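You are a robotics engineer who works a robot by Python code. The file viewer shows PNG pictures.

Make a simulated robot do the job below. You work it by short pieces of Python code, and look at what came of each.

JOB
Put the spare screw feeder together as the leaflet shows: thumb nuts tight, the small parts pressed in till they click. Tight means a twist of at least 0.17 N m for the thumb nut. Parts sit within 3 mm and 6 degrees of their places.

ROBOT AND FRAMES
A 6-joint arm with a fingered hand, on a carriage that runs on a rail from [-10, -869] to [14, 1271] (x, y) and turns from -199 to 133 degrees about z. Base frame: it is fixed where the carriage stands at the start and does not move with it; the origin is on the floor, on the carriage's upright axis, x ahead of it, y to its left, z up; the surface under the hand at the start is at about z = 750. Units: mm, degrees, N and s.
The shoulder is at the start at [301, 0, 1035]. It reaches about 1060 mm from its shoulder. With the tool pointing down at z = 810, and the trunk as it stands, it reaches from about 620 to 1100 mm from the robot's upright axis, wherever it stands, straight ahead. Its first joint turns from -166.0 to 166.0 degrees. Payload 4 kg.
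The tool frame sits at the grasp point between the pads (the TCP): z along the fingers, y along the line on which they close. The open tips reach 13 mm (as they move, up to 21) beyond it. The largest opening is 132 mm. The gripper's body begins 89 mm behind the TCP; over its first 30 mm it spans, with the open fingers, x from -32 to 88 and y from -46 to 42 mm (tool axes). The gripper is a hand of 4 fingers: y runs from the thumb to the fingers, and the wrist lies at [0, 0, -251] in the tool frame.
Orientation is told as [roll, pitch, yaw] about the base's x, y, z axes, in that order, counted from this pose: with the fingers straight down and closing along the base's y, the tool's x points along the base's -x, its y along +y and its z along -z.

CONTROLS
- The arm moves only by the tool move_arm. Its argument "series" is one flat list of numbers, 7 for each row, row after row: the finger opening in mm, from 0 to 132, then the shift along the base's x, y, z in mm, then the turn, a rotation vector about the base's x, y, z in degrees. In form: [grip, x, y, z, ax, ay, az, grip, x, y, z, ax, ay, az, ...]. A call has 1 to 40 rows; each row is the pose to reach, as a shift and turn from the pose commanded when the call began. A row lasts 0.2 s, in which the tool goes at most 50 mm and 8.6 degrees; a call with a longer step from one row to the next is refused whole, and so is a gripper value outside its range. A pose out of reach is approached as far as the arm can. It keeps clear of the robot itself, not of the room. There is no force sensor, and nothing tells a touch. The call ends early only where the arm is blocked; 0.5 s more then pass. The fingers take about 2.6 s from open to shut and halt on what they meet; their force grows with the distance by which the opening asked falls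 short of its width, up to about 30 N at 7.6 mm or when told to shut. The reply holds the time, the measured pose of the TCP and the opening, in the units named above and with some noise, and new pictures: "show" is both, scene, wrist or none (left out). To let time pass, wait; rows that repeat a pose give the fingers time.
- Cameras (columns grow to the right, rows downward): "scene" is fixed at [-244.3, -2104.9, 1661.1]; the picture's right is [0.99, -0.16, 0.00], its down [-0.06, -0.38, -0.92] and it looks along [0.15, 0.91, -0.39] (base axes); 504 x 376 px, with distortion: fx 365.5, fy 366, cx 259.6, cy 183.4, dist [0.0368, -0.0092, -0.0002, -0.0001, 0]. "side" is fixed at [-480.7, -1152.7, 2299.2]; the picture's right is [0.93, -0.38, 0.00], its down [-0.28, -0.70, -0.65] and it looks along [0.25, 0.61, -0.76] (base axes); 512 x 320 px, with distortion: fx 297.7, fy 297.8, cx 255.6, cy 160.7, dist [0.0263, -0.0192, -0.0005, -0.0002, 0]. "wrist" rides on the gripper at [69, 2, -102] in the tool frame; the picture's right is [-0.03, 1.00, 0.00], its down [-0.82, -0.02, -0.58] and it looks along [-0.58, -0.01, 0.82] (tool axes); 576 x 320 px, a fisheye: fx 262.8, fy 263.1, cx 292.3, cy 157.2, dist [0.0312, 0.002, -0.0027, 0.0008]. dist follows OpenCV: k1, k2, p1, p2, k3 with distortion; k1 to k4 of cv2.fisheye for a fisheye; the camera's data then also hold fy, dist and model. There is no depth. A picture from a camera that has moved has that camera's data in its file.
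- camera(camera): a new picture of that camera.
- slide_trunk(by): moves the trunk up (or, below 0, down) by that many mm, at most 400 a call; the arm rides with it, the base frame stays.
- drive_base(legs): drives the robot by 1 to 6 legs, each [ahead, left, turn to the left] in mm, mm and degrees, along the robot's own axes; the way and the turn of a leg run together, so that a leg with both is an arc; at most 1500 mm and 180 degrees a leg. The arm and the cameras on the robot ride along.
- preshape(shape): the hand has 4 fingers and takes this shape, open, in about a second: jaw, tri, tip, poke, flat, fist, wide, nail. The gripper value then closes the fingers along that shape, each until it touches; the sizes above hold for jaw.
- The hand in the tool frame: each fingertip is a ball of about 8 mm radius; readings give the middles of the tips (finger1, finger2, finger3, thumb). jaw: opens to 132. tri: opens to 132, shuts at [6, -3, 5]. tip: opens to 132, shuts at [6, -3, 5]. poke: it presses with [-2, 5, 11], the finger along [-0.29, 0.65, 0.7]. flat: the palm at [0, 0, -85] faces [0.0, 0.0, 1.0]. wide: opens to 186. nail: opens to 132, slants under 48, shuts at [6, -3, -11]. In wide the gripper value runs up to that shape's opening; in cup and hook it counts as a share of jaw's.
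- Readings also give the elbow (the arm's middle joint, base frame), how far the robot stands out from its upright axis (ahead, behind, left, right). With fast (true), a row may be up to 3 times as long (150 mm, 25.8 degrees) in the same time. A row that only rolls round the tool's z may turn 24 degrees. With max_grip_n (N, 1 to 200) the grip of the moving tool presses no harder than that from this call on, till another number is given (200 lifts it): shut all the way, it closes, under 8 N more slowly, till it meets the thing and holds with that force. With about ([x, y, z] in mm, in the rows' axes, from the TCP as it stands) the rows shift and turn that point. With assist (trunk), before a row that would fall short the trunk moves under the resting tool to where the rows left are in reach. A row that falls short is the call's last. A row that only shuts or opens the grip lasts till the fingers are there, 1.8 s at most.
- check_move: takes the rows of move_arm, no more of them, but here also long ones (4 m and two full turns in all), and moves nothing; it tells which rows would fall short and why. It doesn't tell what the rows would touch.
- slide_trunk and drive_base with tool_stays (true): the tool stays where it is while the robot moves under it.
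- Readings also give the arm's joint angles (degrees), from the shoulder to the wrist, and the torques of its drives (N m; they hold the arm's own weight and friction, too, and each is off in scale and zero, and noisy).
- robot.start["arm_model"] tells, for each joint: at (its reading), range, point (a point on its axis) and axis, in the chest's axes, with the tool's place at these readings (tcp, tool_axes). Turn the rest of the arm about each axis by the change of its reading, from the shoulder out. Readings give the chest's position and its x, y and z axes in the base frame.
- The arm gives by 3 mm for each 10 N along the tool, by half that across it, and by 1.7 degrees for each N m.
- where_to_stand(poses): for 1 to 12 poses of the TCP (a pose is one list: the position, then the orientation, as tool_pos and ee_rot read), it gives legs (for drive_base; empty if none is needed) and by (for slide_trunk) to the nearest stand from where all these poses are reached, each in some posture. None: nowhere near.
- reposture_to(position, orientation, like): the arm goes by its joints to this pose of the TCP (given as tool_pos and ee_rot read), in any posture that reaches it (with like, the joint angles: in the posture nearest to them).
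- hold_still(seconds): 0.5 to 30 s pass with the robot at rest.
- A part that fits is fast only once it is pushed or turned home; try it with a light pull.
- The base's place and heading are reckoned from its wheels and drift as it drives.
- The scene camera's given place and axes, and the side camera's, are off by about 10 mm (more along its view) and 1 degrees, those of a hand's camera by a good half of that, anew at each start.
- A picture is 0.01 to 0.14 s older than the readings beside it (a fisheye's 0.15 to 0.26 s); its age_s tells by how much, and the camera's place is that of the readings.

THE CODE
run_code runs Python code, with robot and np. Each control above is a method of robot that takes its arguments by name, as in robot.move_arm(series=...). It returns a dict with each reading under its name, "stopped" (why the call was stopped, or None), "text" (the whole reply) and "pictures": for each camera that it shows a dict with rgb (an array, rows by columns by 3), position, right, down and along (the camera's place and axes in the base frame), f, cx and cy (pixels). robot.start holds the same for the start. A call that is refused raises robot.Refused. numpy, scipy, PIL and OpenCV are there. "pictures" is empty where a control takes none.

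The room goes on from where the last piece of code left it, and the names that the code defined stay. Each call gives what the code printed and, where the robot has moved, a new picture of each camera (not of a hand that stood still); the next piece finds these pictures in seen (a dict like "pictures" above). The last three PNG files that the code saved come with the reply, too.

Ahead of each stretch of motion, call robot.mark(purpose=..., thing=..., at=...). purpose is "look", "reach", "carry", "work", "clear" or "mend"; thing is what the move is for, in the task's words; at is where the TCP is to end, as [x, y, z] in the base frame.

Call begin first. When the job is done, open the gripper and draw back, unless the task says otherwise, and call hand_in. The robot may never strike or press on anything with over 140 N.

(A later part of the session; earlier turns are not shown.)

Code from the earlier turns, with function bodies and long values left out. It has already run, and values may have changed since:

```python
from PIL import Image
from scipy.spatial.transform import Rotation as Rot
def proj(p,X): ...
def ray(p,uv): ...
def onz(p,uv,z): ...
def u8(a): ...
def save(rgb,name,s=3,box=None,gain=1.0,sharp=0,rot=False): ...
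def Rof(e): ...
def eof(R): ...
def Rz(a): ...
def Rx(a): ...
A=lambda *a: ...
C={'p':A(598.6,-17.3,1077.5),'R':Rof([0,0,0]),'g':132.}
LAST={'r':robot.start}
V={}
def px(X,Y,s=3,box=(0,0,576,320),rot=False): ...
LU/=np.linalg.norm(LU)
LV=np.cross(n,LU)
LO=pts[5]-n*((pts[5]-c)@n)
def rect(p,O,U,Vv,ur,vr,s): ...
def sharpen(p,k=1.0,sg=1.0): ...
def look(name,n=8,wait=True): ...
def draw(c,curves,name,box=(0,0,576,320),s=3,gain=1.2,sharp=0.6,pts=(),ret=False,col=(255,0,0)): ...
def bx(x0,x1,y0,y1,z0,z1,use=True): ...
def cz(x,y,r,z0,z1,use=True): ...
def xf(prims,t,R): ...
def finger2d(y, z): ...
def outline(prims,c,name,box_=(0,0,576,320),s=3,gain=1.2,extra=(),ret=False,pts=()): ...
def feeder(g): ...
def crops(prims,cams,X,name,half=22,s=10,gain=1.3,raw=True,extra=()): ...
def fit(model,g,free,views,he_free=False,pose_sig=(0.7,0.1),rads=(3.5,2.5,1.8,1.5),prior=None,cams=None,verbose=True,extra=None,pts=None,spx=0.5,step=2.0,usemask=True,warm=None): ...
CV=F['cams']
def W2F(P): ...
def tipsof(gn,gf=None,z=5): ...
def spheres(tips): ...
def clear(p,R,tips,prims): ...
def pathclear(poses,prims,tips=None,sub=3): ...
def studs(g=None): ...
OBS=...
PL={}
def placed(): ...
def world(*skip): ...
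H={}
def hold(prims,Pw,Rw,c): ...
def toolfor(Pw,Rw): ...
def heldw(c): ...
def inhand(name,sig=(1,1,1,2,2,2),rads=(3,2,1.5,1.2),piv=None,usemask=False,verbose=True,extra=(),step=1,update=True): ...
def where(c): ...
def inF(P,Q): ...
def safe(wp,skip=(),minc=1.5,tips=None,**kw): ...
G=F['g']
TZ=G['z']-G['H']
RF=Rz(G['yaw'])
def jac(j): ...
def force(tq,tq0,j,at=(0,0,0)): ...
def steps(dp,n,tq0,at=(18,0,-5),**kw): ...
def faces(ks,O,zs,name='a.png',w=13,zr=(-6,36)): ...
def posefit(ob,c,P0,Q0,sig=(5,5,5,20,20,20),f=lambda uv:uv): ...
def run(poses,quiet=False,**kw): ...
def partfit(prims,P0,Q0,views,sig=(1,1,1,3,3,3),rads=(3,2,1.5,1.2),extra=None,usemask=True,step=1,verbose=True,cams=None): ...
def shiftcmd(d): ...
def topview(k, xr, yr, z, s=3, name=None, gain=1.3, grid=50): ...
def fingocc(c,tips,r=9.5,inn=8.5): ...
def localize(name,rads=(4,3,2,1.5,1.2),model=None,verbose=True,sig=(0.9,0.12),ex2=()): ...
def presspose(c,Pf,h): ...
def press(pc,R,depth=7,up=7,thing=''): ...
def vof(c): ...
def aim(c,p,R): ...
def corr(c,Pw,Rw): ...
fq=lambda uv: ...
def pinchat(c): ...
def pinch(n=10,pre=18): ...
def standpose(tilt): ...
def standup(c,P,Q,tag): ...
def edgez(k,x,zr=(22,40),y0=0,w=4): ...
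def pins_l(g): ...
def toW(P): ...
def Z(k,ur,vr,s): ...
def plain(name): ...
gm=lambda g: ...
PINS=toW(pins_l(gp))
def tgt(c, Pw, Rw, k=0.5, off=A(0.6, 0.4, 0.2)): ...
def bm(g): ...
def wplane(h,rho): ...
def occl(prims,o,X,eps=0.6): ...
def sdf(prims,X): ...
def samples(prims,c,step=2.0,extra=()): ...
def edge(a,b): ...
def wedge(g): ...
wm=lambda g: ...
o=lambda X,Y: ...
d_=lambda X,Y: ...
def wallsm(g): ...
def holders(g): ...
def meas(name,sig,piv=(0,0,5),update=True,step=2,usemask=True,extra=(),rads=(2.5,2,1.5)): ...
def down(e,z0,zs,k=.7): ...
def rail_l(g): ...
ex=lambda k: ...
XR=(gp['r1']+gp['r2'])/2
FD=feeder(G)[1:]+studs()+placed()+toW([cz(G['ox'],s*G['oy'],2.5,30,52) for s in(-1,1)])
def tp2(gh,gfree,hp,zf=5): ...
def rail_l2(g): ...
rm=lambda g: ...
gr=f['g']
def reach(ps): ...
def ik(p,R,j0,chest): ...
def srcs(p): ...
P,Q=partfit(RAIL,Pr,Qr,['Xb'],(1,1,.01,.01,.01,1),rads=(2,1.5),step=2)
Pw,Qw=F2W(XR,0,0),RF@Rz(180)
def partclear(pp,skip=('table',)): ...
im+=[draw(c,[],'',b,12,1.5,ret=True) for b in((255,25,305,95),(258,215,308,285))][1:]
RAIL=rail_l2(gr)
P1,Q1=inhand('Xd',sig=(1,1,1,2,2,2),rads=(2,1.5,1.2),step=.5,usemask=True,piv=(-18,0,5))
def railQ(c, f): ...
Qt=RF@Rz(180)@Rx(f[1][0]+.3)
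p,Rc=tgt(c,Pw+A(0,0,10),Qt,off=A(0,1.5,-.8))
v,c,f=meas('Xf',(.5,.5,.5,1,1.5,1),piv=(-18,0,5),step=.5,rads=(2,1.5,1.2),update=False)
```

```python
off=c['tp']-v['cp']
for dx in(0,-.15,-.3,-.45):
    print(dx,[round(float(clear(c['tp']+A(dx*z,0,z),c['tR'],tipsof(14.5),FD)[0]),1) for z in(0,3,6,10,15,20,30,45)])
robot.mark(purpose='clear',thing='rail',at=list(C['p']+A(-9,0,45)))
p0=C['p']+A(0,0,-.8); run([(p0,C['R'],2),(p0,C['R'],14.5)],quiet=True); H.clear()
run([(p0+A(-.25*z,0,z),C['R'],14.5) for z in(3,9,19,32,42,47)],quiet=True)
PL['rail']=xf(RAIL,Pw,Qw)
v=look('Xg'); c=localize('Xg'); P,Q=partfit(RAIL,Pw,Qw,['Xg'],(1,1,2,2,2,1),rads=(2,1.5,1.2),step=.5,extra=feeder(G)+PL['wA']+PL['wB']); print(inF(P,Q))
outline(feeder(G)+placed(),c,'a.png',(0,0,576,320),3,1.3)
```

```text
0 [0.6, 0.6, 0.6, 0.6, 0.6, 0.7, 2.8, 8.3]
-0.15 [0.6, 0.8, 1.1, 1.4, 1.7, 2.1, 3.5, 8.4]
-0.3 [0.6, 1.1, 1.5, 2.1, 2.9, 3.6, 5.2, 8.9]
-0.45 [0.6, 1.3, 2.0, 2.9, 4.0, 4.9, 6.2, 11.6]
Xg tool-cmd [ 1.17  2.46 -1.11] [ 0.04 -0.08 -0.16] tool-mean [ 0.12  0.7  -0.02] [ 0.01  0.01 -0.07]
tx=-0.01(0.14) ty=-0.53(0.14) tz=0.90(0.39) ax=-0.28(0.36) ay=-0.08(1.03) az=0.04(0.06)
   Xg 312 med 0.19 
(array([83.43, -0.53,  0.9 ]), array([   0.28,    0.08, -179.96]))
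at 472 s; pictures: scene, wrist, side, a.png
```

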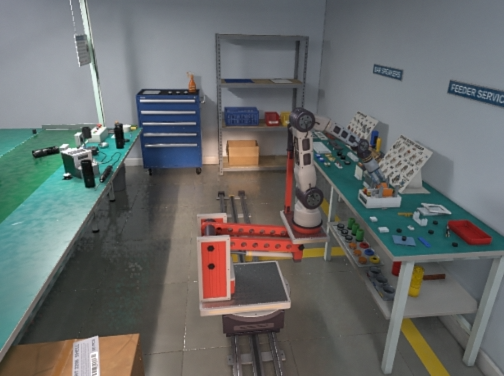

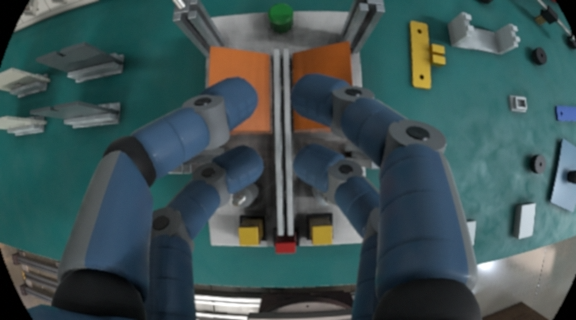

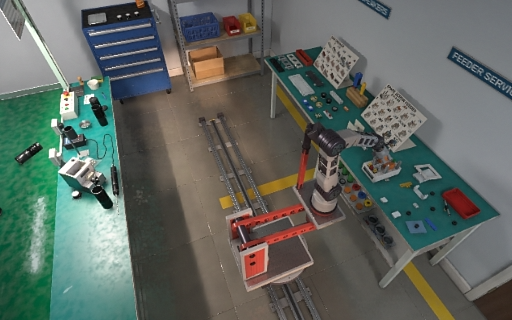

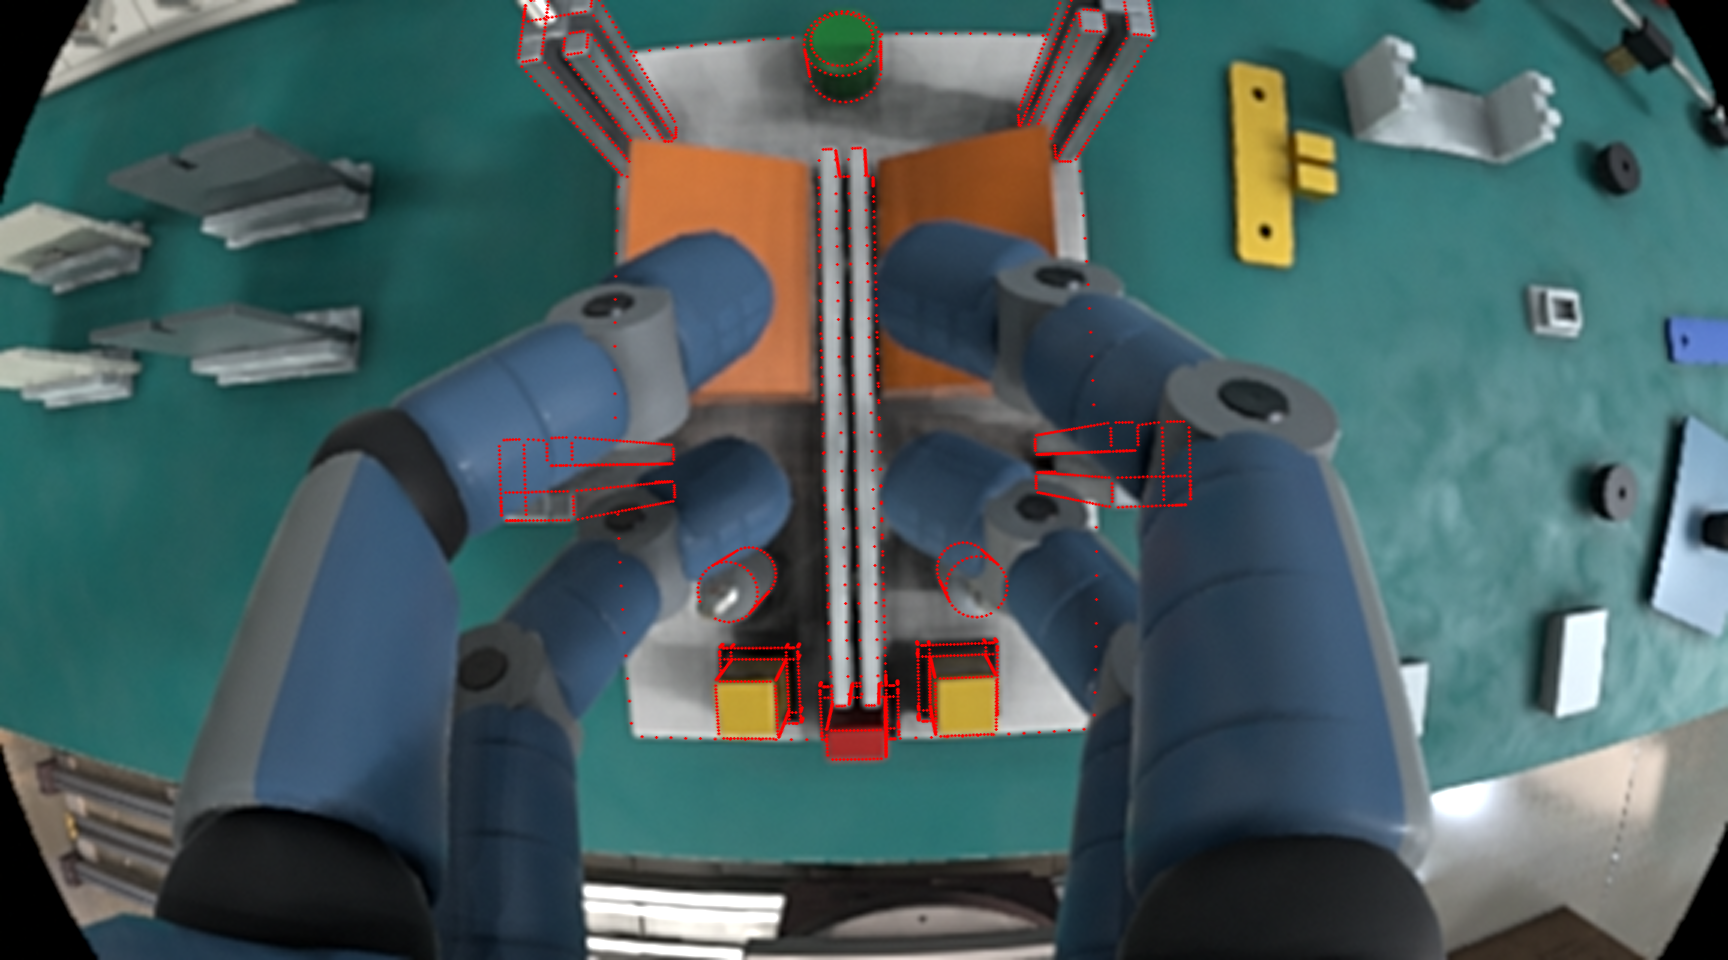

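```python
row=[]
for k in['Xa','Xf','We','Gh','Rn']:
    cc=CV[k]; u,w=np.round(proj(cc,A(825,-458,753))).astype(int); u=int(np.clip(u,42,534)); w=int(np.clip(w,48,272)); row.append(draw(cc,[],'',(u-42,w-48,u+42,w+48),5,1.2,ret=True))
Image.fromarray(np.hstack(row)).save('a.png')
Image.fromarray(np.hstack([Z('L1',(5,90),(95,190),7),Z('L3',(5,90),(10,105),7)[:,:0],Z('L3',(88,173),(95,190),7),Z('L4',(345,430),(185,280),7)])).save('b.png')
save(V['Gb']['rgb'],'c.png',8,box=(130,0,300,130),gain=1.4,sharp=.5)
```

```text
at 472 s; pictures: b.png, c.png
```

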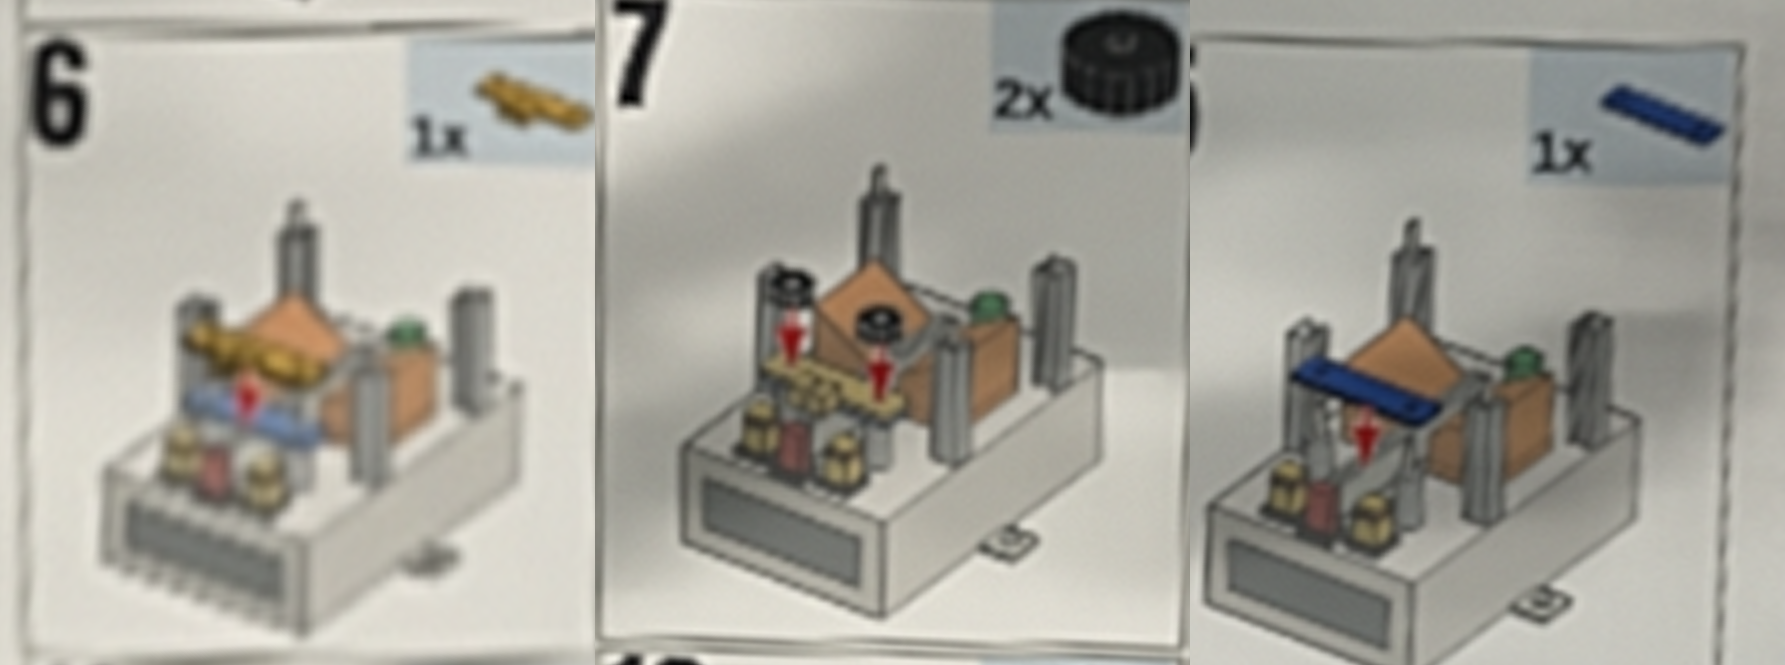

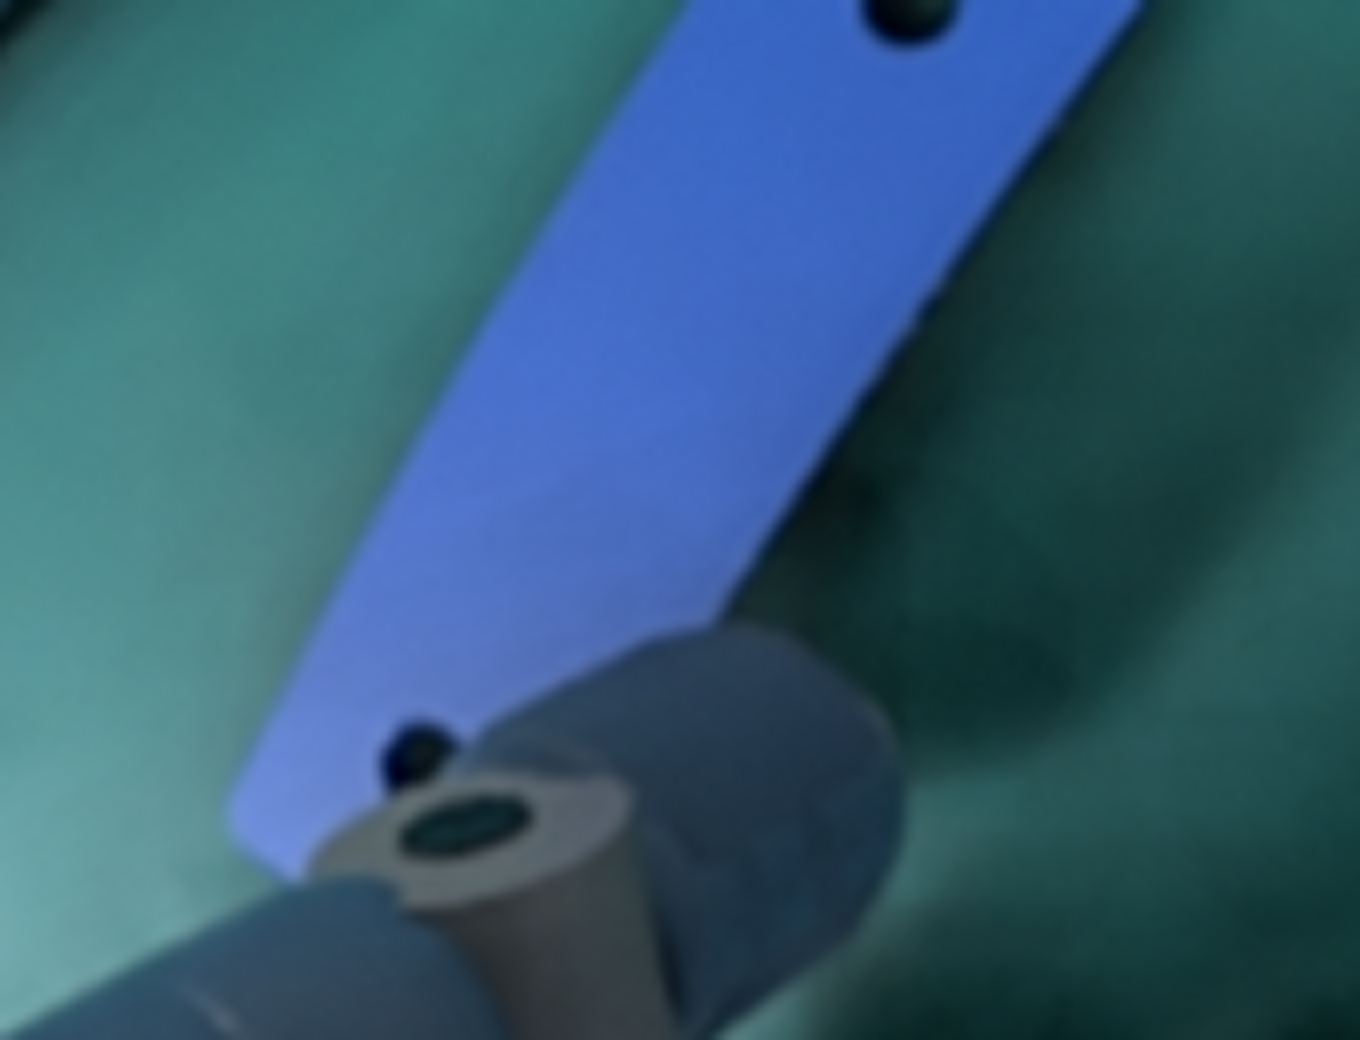

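```python
row=[]
for k in['Xa','Xf','We','Gh','Gd','Y2a']:
    cc=CV[k]; u,w=np.round(proj(cc,A(825,-458,753))).astype(int); u=int(np.clip(u,42,534)); w=int(np.clip(w,42,278)); row.append(draw(cc,[],'',(u-42,w-42,u+42,w+42),7,1.2,ret=True))
Image.fromarray(np.vstack([np.hstack(row[:3]),np.hstack(row[3:])])).save('a.png')
def plate_l(g): return [bx(-g['W']/2,g['W']/2,-g['L']/2,g['L']/2,0,g['t'])]+[cz(0,s*g['hy'],g['hr'],g['t']-.02,g['t']+.2,'top') for s in(-1,1)]
sm=lambda g:xf(plate_l(g),A(g['x'],g['y'],TZ),Rz(g['yaw']))
gs=dict(x=765.5,y=-732,yaw=1,W=22,L=80,t=2,hy=28,hr=2.6)
ks=['Ga','Gb','Gc','Wn','Wk','Xf','Xg','Rv','Yg']
f=fit(sm,gs,list(gs),ks,cams=CV,rads=(5,3,2,1.5,1.2),step=1,extra=lambda k:feeder(G),prior=dict(t=1.5,hr=.5,hy=1)); gs=f['g']
Image.fromarray(np.hstack([outline(sm(gs),CV[k],'',(140,0,300,130),6,1.3,ret=True) for k in('Ga','Gc')])).save('b.png')
```

```text
x=765.90(0.05) y=-729.83(0.16) yaw=1.51(0.17) W=22.11(0.11) L=78.83(0.93) t=3.82(0.17) hy=28.06(0.24) hr=2.80(0.18)
   Ga 77 med 0.64 
   Gb 58 med 0.22 
   Gc 70 med 0.11 
   Wn 110 med 0.33 
   Wk 110 med 0.34 
   Xf 0 med  
   Xg 72 med 0.26 
   Rv 117 med 0.25 
   Yg 119 med 0.22
at 472 s; pictures: a.png, b.png
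```

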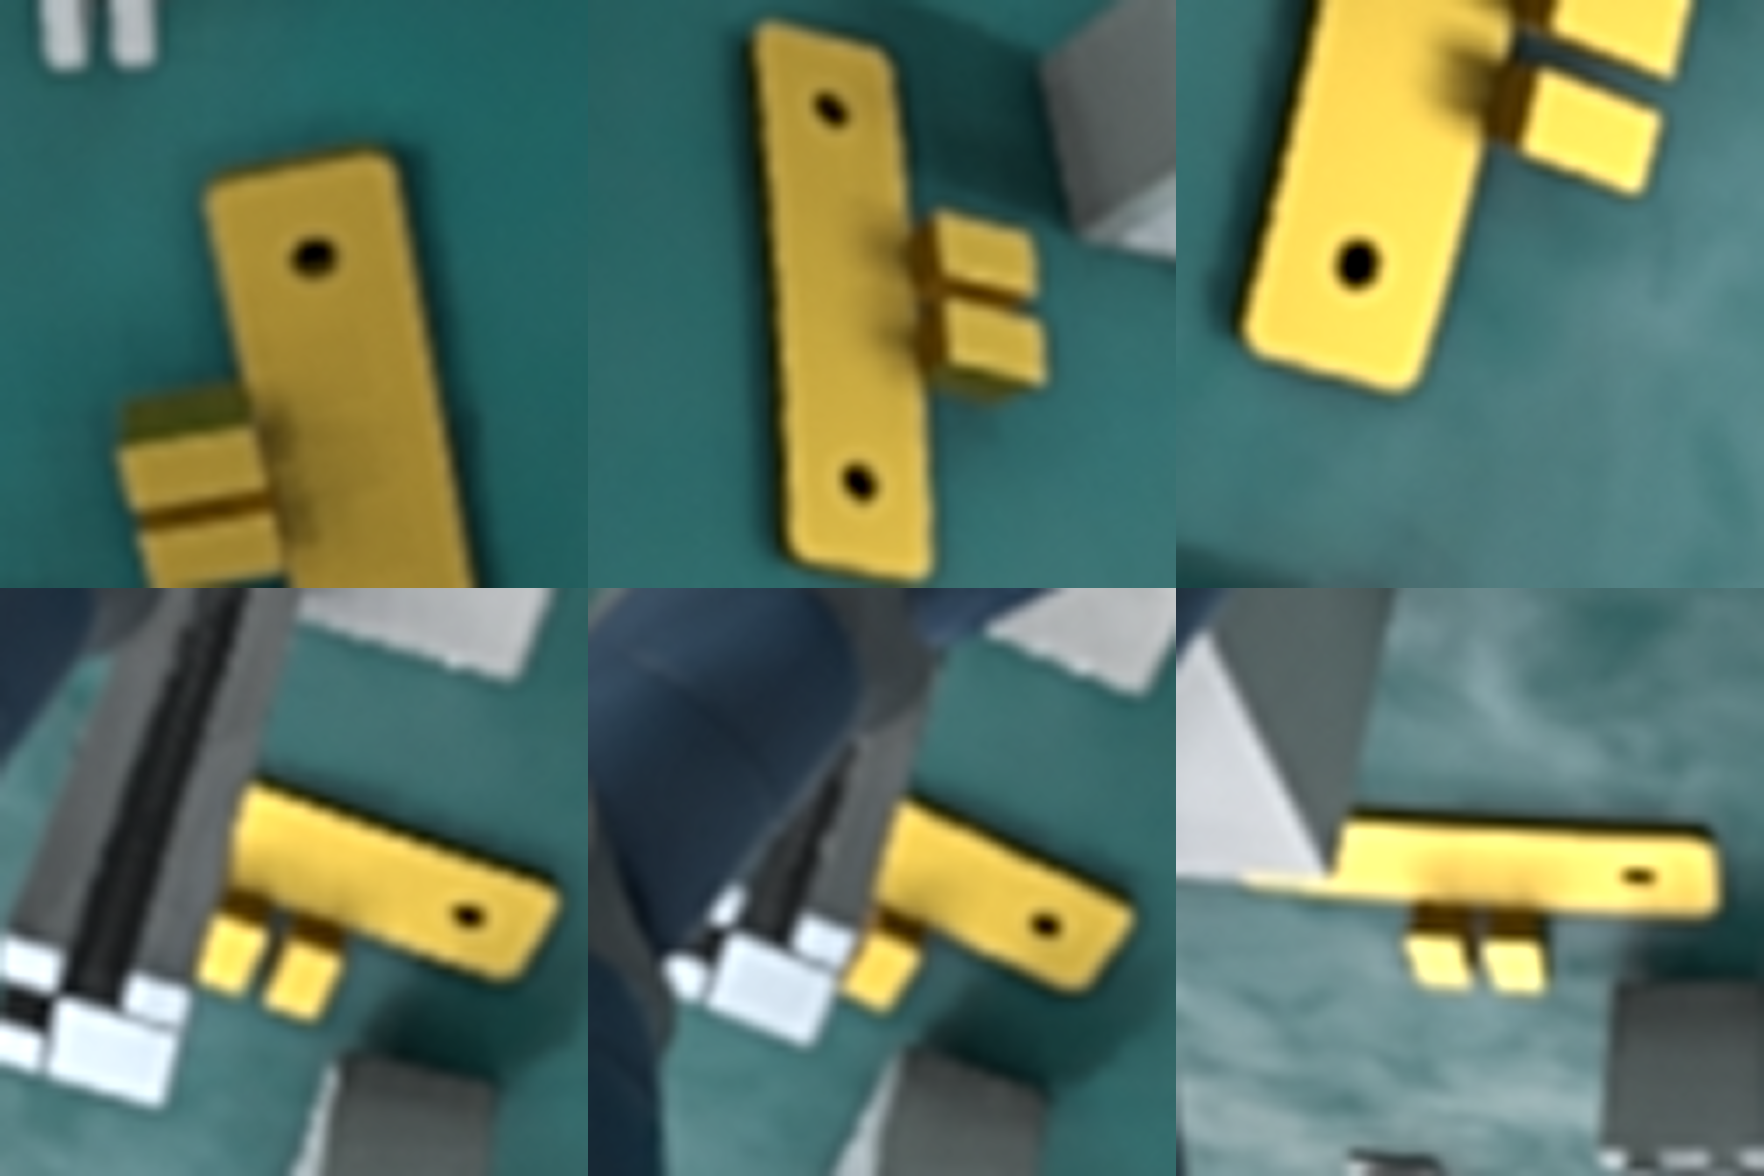

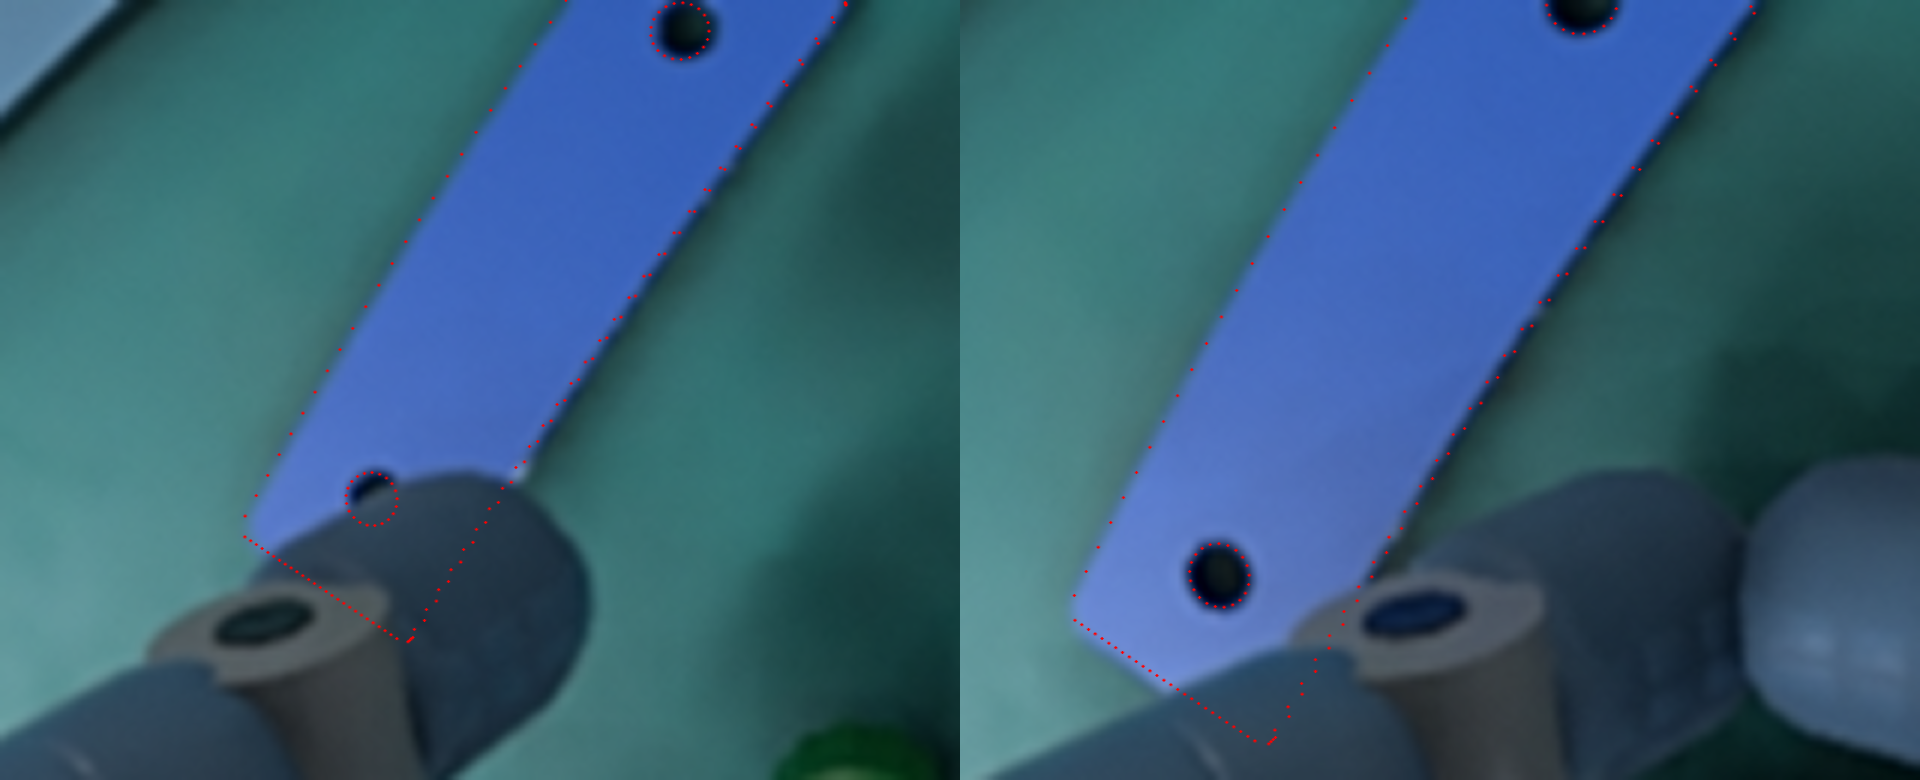

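```python
def ZC(k,ur,vr,s,g=1.6): return u8(rect(sharpen(CV[k]),LO,LU,LV,ur,vr,s)*g)
Image.fromarray(np.hstack([ZC('Wb',(255,310),(15,75),11),Z('L5',(258,313),(15,75),11),Z('L3',(98,153),(105,165),11)])).save('a.png')
def guide_l(g): return plate_l(g)+[bx(-g['W']/2-g['pl'],-g['W']/2+g['po'],s*g['pi'],s*g['pw'],g['p0'],g['ph']) for s in(-1,1)]
gm_=lambda g:xf(guide_l(g),A(g['x'],g['y'],TZ),Rz(g['yaw']))
gg=dict(x=825,y=-451,yaw=84,W=22,L=80,t=3.5,hy=28,hr=2.7,pl=14,po=0,pi=2,pw=11,p0=0,ph=10)
ks=['Xa','Xb','Xd','Xf','Xg','We','Wd','Gh','Gd','Y2a']
f=fit(gm_,gg,[k for k in gg if k!='p0'],ks,cams=CV,rads=(4,3,2,1.5,1.2),step=1,extra=lambda k:feeder(G),prior=dict(t=1.5,hr=.5,hy=1,po=1,pl=2,pi=1,pw=1,ph=2)); gg=f['g']
crops(gm_(gg),[CV[k] for k in('Xa','Xf','We','Y2a')],(825,-458,753),'b.png',half=42,s=5,raw=False)
```

```text
x=825.59(0.06) y=-451.14(0.09) yaw=83.94(0.13) W=22.78(0.12) L=80.46(0.16) t=3.28(0.13) hy=28.07(0.13) hr=2.41(0.09) pl=16.07(0.20) po=0.34(0.18) pi=1.96(0.08) pw=10.98(0.08) ph=11.04(0.16)
   Xa 158 med 0.24 
   Xb 57 med 0.15 
   Xd 205 med 0.27 
   Xf 216 med 0.2 
   Xg 207 med 0.26 
   We 150 med 0.12 
   Wd 101 med 0.25 
   Gh 158 med 0.21 
   Gd 109 med 0.26 
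   Y2a 187 med 0.35
at 472 s; pictures: a.png, b.png
```

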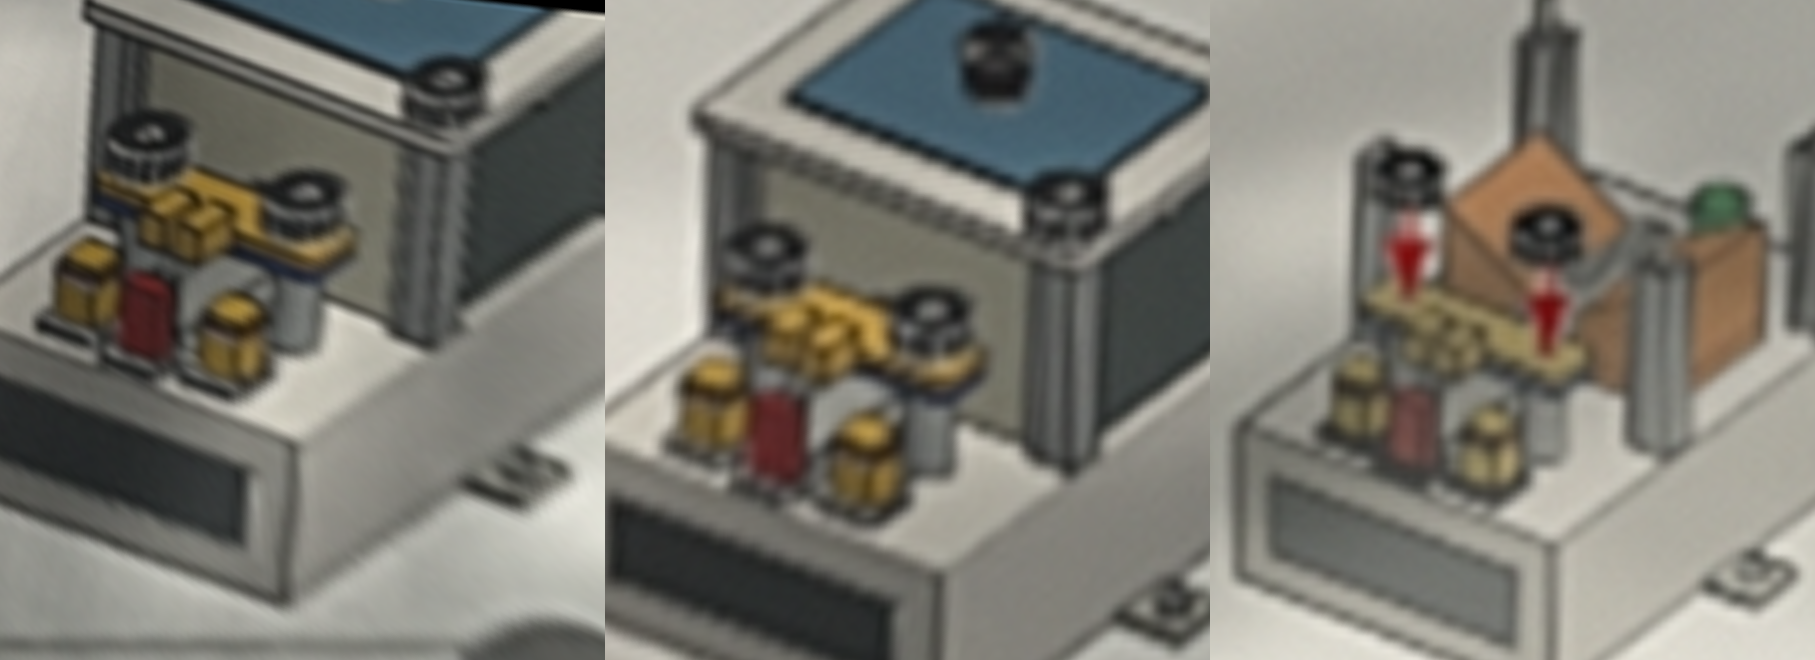

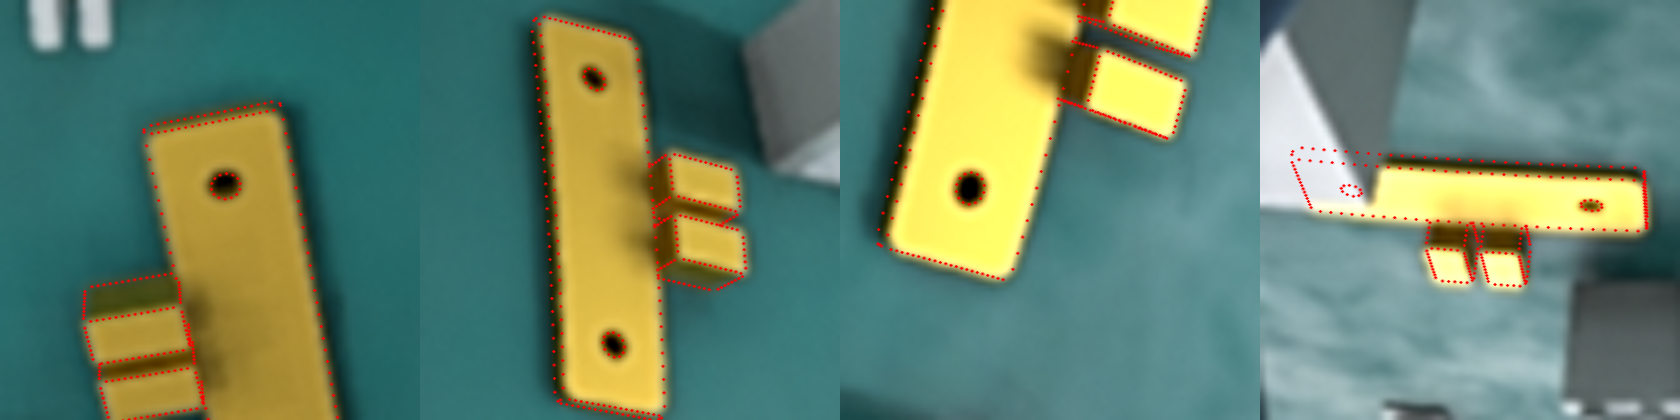

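```python
gs.update(W=22.1,L=80,t=3.1,hy=28.05,hr=2.7); SH=plate_l(gs); Ps,Qs=A(gs['x'],gs['y'],TZ),Rz(gs['yaw']); OBS['shim']=xf(SH[:1],Ps,Qs)
gg.update(W=22.2,L=80,t=3.1,hr=2.5,pl=16.3,po=0); GU=guide_l(gg); OBS['guide']=xf([GU[0]]+GU[3:],A(gg['x'],gg['y'],TZ),Rz(gg['yaw']))
Rg=Rof([0,0,gs['yaw']-90]); pg=Ps+A(0,0,13)
robot.mark(purpose='reach',thing='shim',at=list(pg))
safe([(C['p']+A(-4,0,50),None,None),(A(735,-400,950),Rof([0,20,-150]),26)],quiet=True)
r=robot.preshape(shape='nail'); LAST['r']=r; print(r['grip_width'],r['fingertips'],r['tool_pos'],C['p']); C['g']=132
safe([(A(760,-640,880),Rof([0,4,-100]),60),(pg+A(0,6,70),Rg,38),(pg+A(0,0,32),Rg,36)],quiet=True)
v,c=plain('Sa'); print(v['tips'],v['gw'])
P,Q=partfit(SH,Ps,Qs,['Sa'],(3,3,.01,.01,.01,3),rads=(5,3,2,1.5),step=1,usemask=False); print(P,eof(Q@np.diag([-1,1,-1.])),(c['tp']-P)@Q)
outline(xf(SH,P,Q),c,'a.png',(0,0,576,320),3,1.3)
```

```text
clear (np.float64(10.2), 'row', 0, 'of', 8, 'prim', array([ 712., -352.,  845.]), 'hand', array([-18.,  30.,  -5.]))
128.9 [[18.1, 73.4, 6.1], [-17.7, 73.0, 6.0], [-17.6, -73.4, 6.1], [18.2, -73.7, 5.9]] [734.7, -395.4, 950.1] [ 735. -400.  950.]
clear (np.float64(31.2), 'row', 12, 'of', 13, 'prim', array([ 671., -718.,  752.]), 'hand', array([ 18., -26.,   5.]))
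[[18.5, 25.8, -10.9], [-18.0, 26.4, -10.5], [-17.6, -27.2, -9.6], [18.2, -26.4, -10.7]] 37.3
tx=1.20(0.07) ty=-0.29(0.08) tz=0.00(0.01) ax=-0.00(0.01) ay=-0.00(0.01) az=0.05(0.17)
   Sa 163 med 0.25 
[ 767.1  -730.12  750.1 ] [-0.    0.    1.56] [-0.89  2.56 43.83]
at 478 s; pictures: scene, wrist, side, a.png
```

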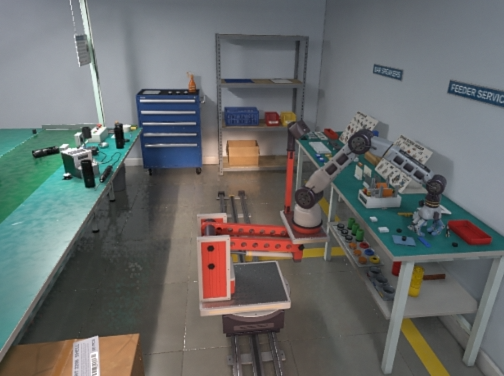

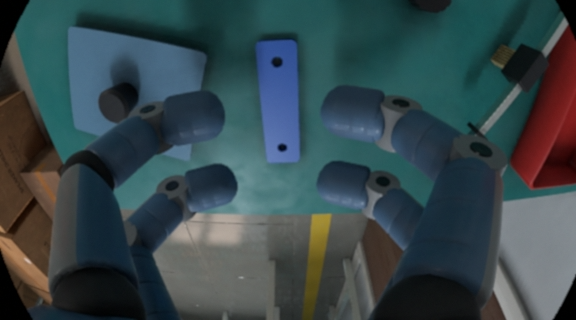

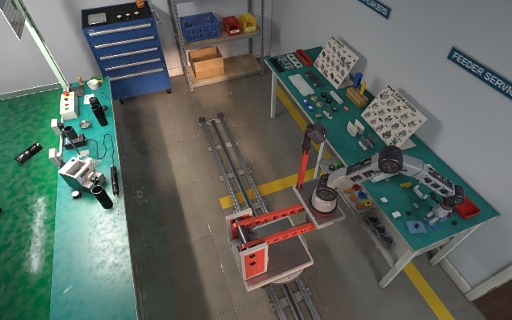

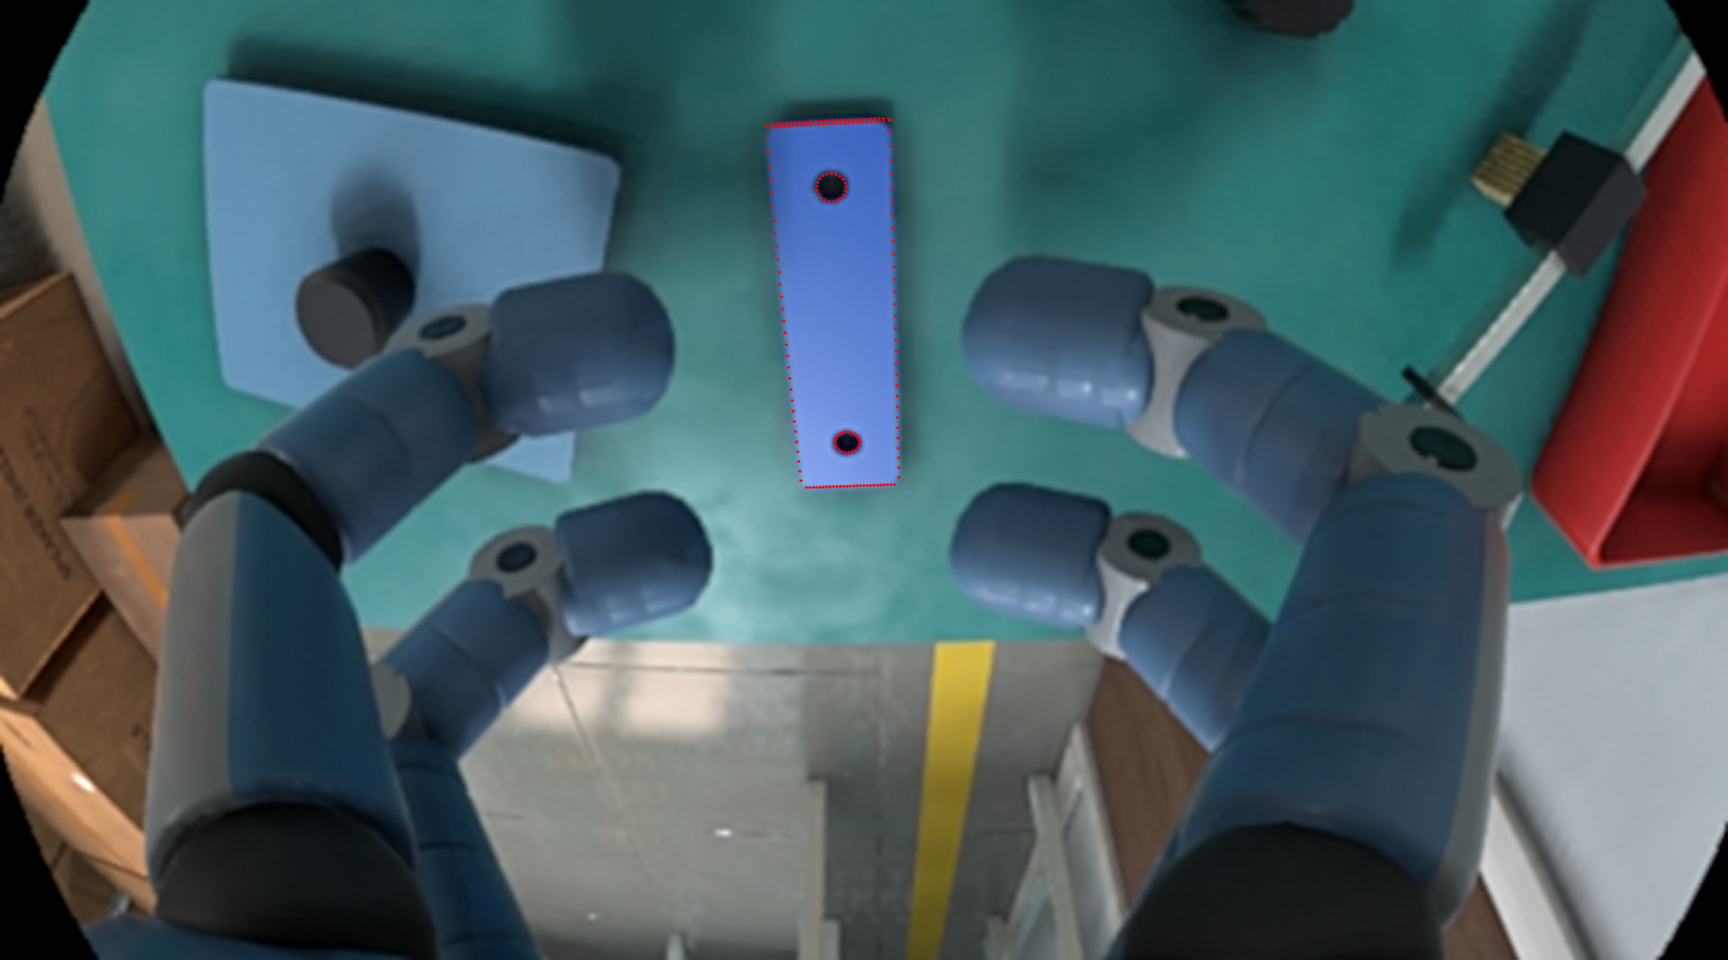

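```python
for u in((205,80),(622,160),(572,482),(225,385)): print([onz(c,px(*u),z).round(1) for z in(754,758)])
# knuckle caps (near pair left/right) on their plane x=18+9 in the tool frame
def ontool(c,uv,x):
    r_=ray(c,uv)@c['tR']; o=(c['position']-c['tp'])@c['tR']; return o+r_*(x-o[0])/r_[0]
print([ontool(c,px(*u),x).round(1) for u,x in(((443,327),27),((1203,309),27),((517,556),-9),((1147,543),-9),((1443,452),28))])
cb=CV['Xa']; print([ontool(cb,px(*u),x).round(1) for u,x in(((563,311),27),((1105,279),27),((594,519),-9),((1076,510),-9),((1296,405),28))],finger2d(21.5,5))
def lid_l(g): return [bx(-g['a'],g['a'],-g['b'],g['b'],g['z0'],g['z1']),cz(0,0,g['kr'],g['z1'],g['kh'])]
crops([],[CV[k] for k in('Wk','Xa','Rn','Wn')],(671,-718,760),'a.png',half=45,s=5)
```

```text
[array([ 634.9, -662.8,  754. ]), array([ 638.7, -662.9,  758. ])]
[array([ 728. , -694.6,  754. ]), array([ 729.3, -693.7,  758. ])]
[array([ 703.2, -767.5,  754. ]), array([ 705.2, -764.5,  758. ])]
[array([ 609.5, -735.8,  754. ]), array([ 614.1, -733.8,  758. ])]
[array([ 27. , -47.8, -16.5]), array([ 27. ,  47.6, -19.2]), array([ -9. , -46.2, -20.1]), array([ -9. ,  46.3, -20.1]), array([ 28. ,  60.8, -51.6])]
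[array([ 27. , -31. , -14.8]), array([ 27. ,  37.5, -10.3]), array([ -9. , -36.1, -11.5]), array([ -9. ,  37.3, -12. ]), array([ 28. ,  48.2, -43.3])] [[ 28.   -90.  ]
 [ 46.12 -42.33]
 [ 36.39  -5.28]
 [ 21.5    5.  ]]
at 478 s; pictures: a.png
```

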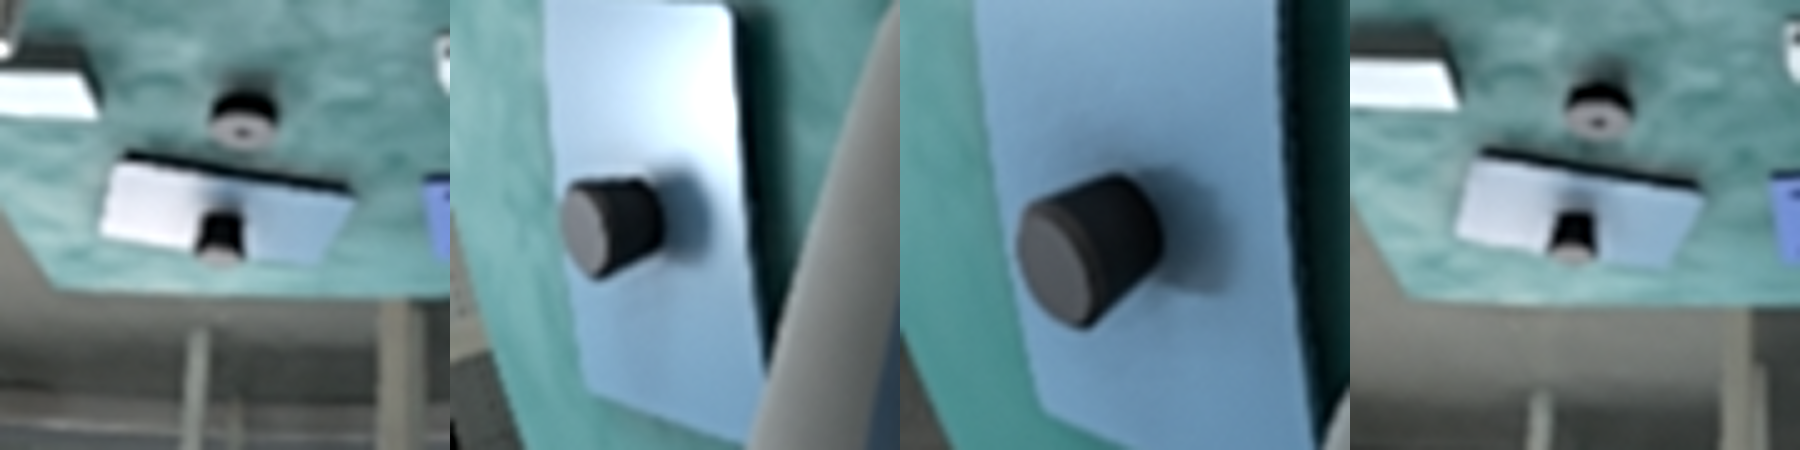

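```python
lm=lambda g:xf(lid_l(g),A(g['x'],g['y'],TZ),Rz(g['yaw']))
gd=dict(x=671,y=-714,yaw=-19,a=48.5,b=38,z0=0,z1=6,kr=9,kh=24)
ks=['Sa','Xa','Rn','Wk','Wn','Xg','Wd','Xb']
f=fit(lm,gd,[k for k in gd if k!='z0'],ks,cams=CV,rads=(5,3,2,1.5),step=1.5,extra=lambda k:feeder(G),usemask=True); gd=f['g']
im=[outline(lm(gd),CV[k],'',b,6,1.5,ret=True) for k,b in(('Sa',(55,10,220,170)),('Rn',(0,50,100,210)))]
Image.fromarray(np.hstack(im)).save('a.png')
save(V['Wk']['rgb'],'b.png',16,box=(220,240,320,290),gain=1.3)
```

```text
x=671.19(0.09) y=-713.51(0.16) yaw=-19.00(0.14) a=47.44(0.10) b=38.19(0.14) z1=9.30(0.13) kr=9.16(0.12) kh=27.01(0.22)
   Sa 135 med 0.89 
   Xa 153 med 0.61 
   Rn 189 med 0.33 
   Wk 119 med 0.43 
   Wn 116 med 0.41 
   Xg 94 med 0.39 
   Wd 91 med 0.42 
   Xb 77 med 0.52
at 478 s; pictures: a.png, b.png
```

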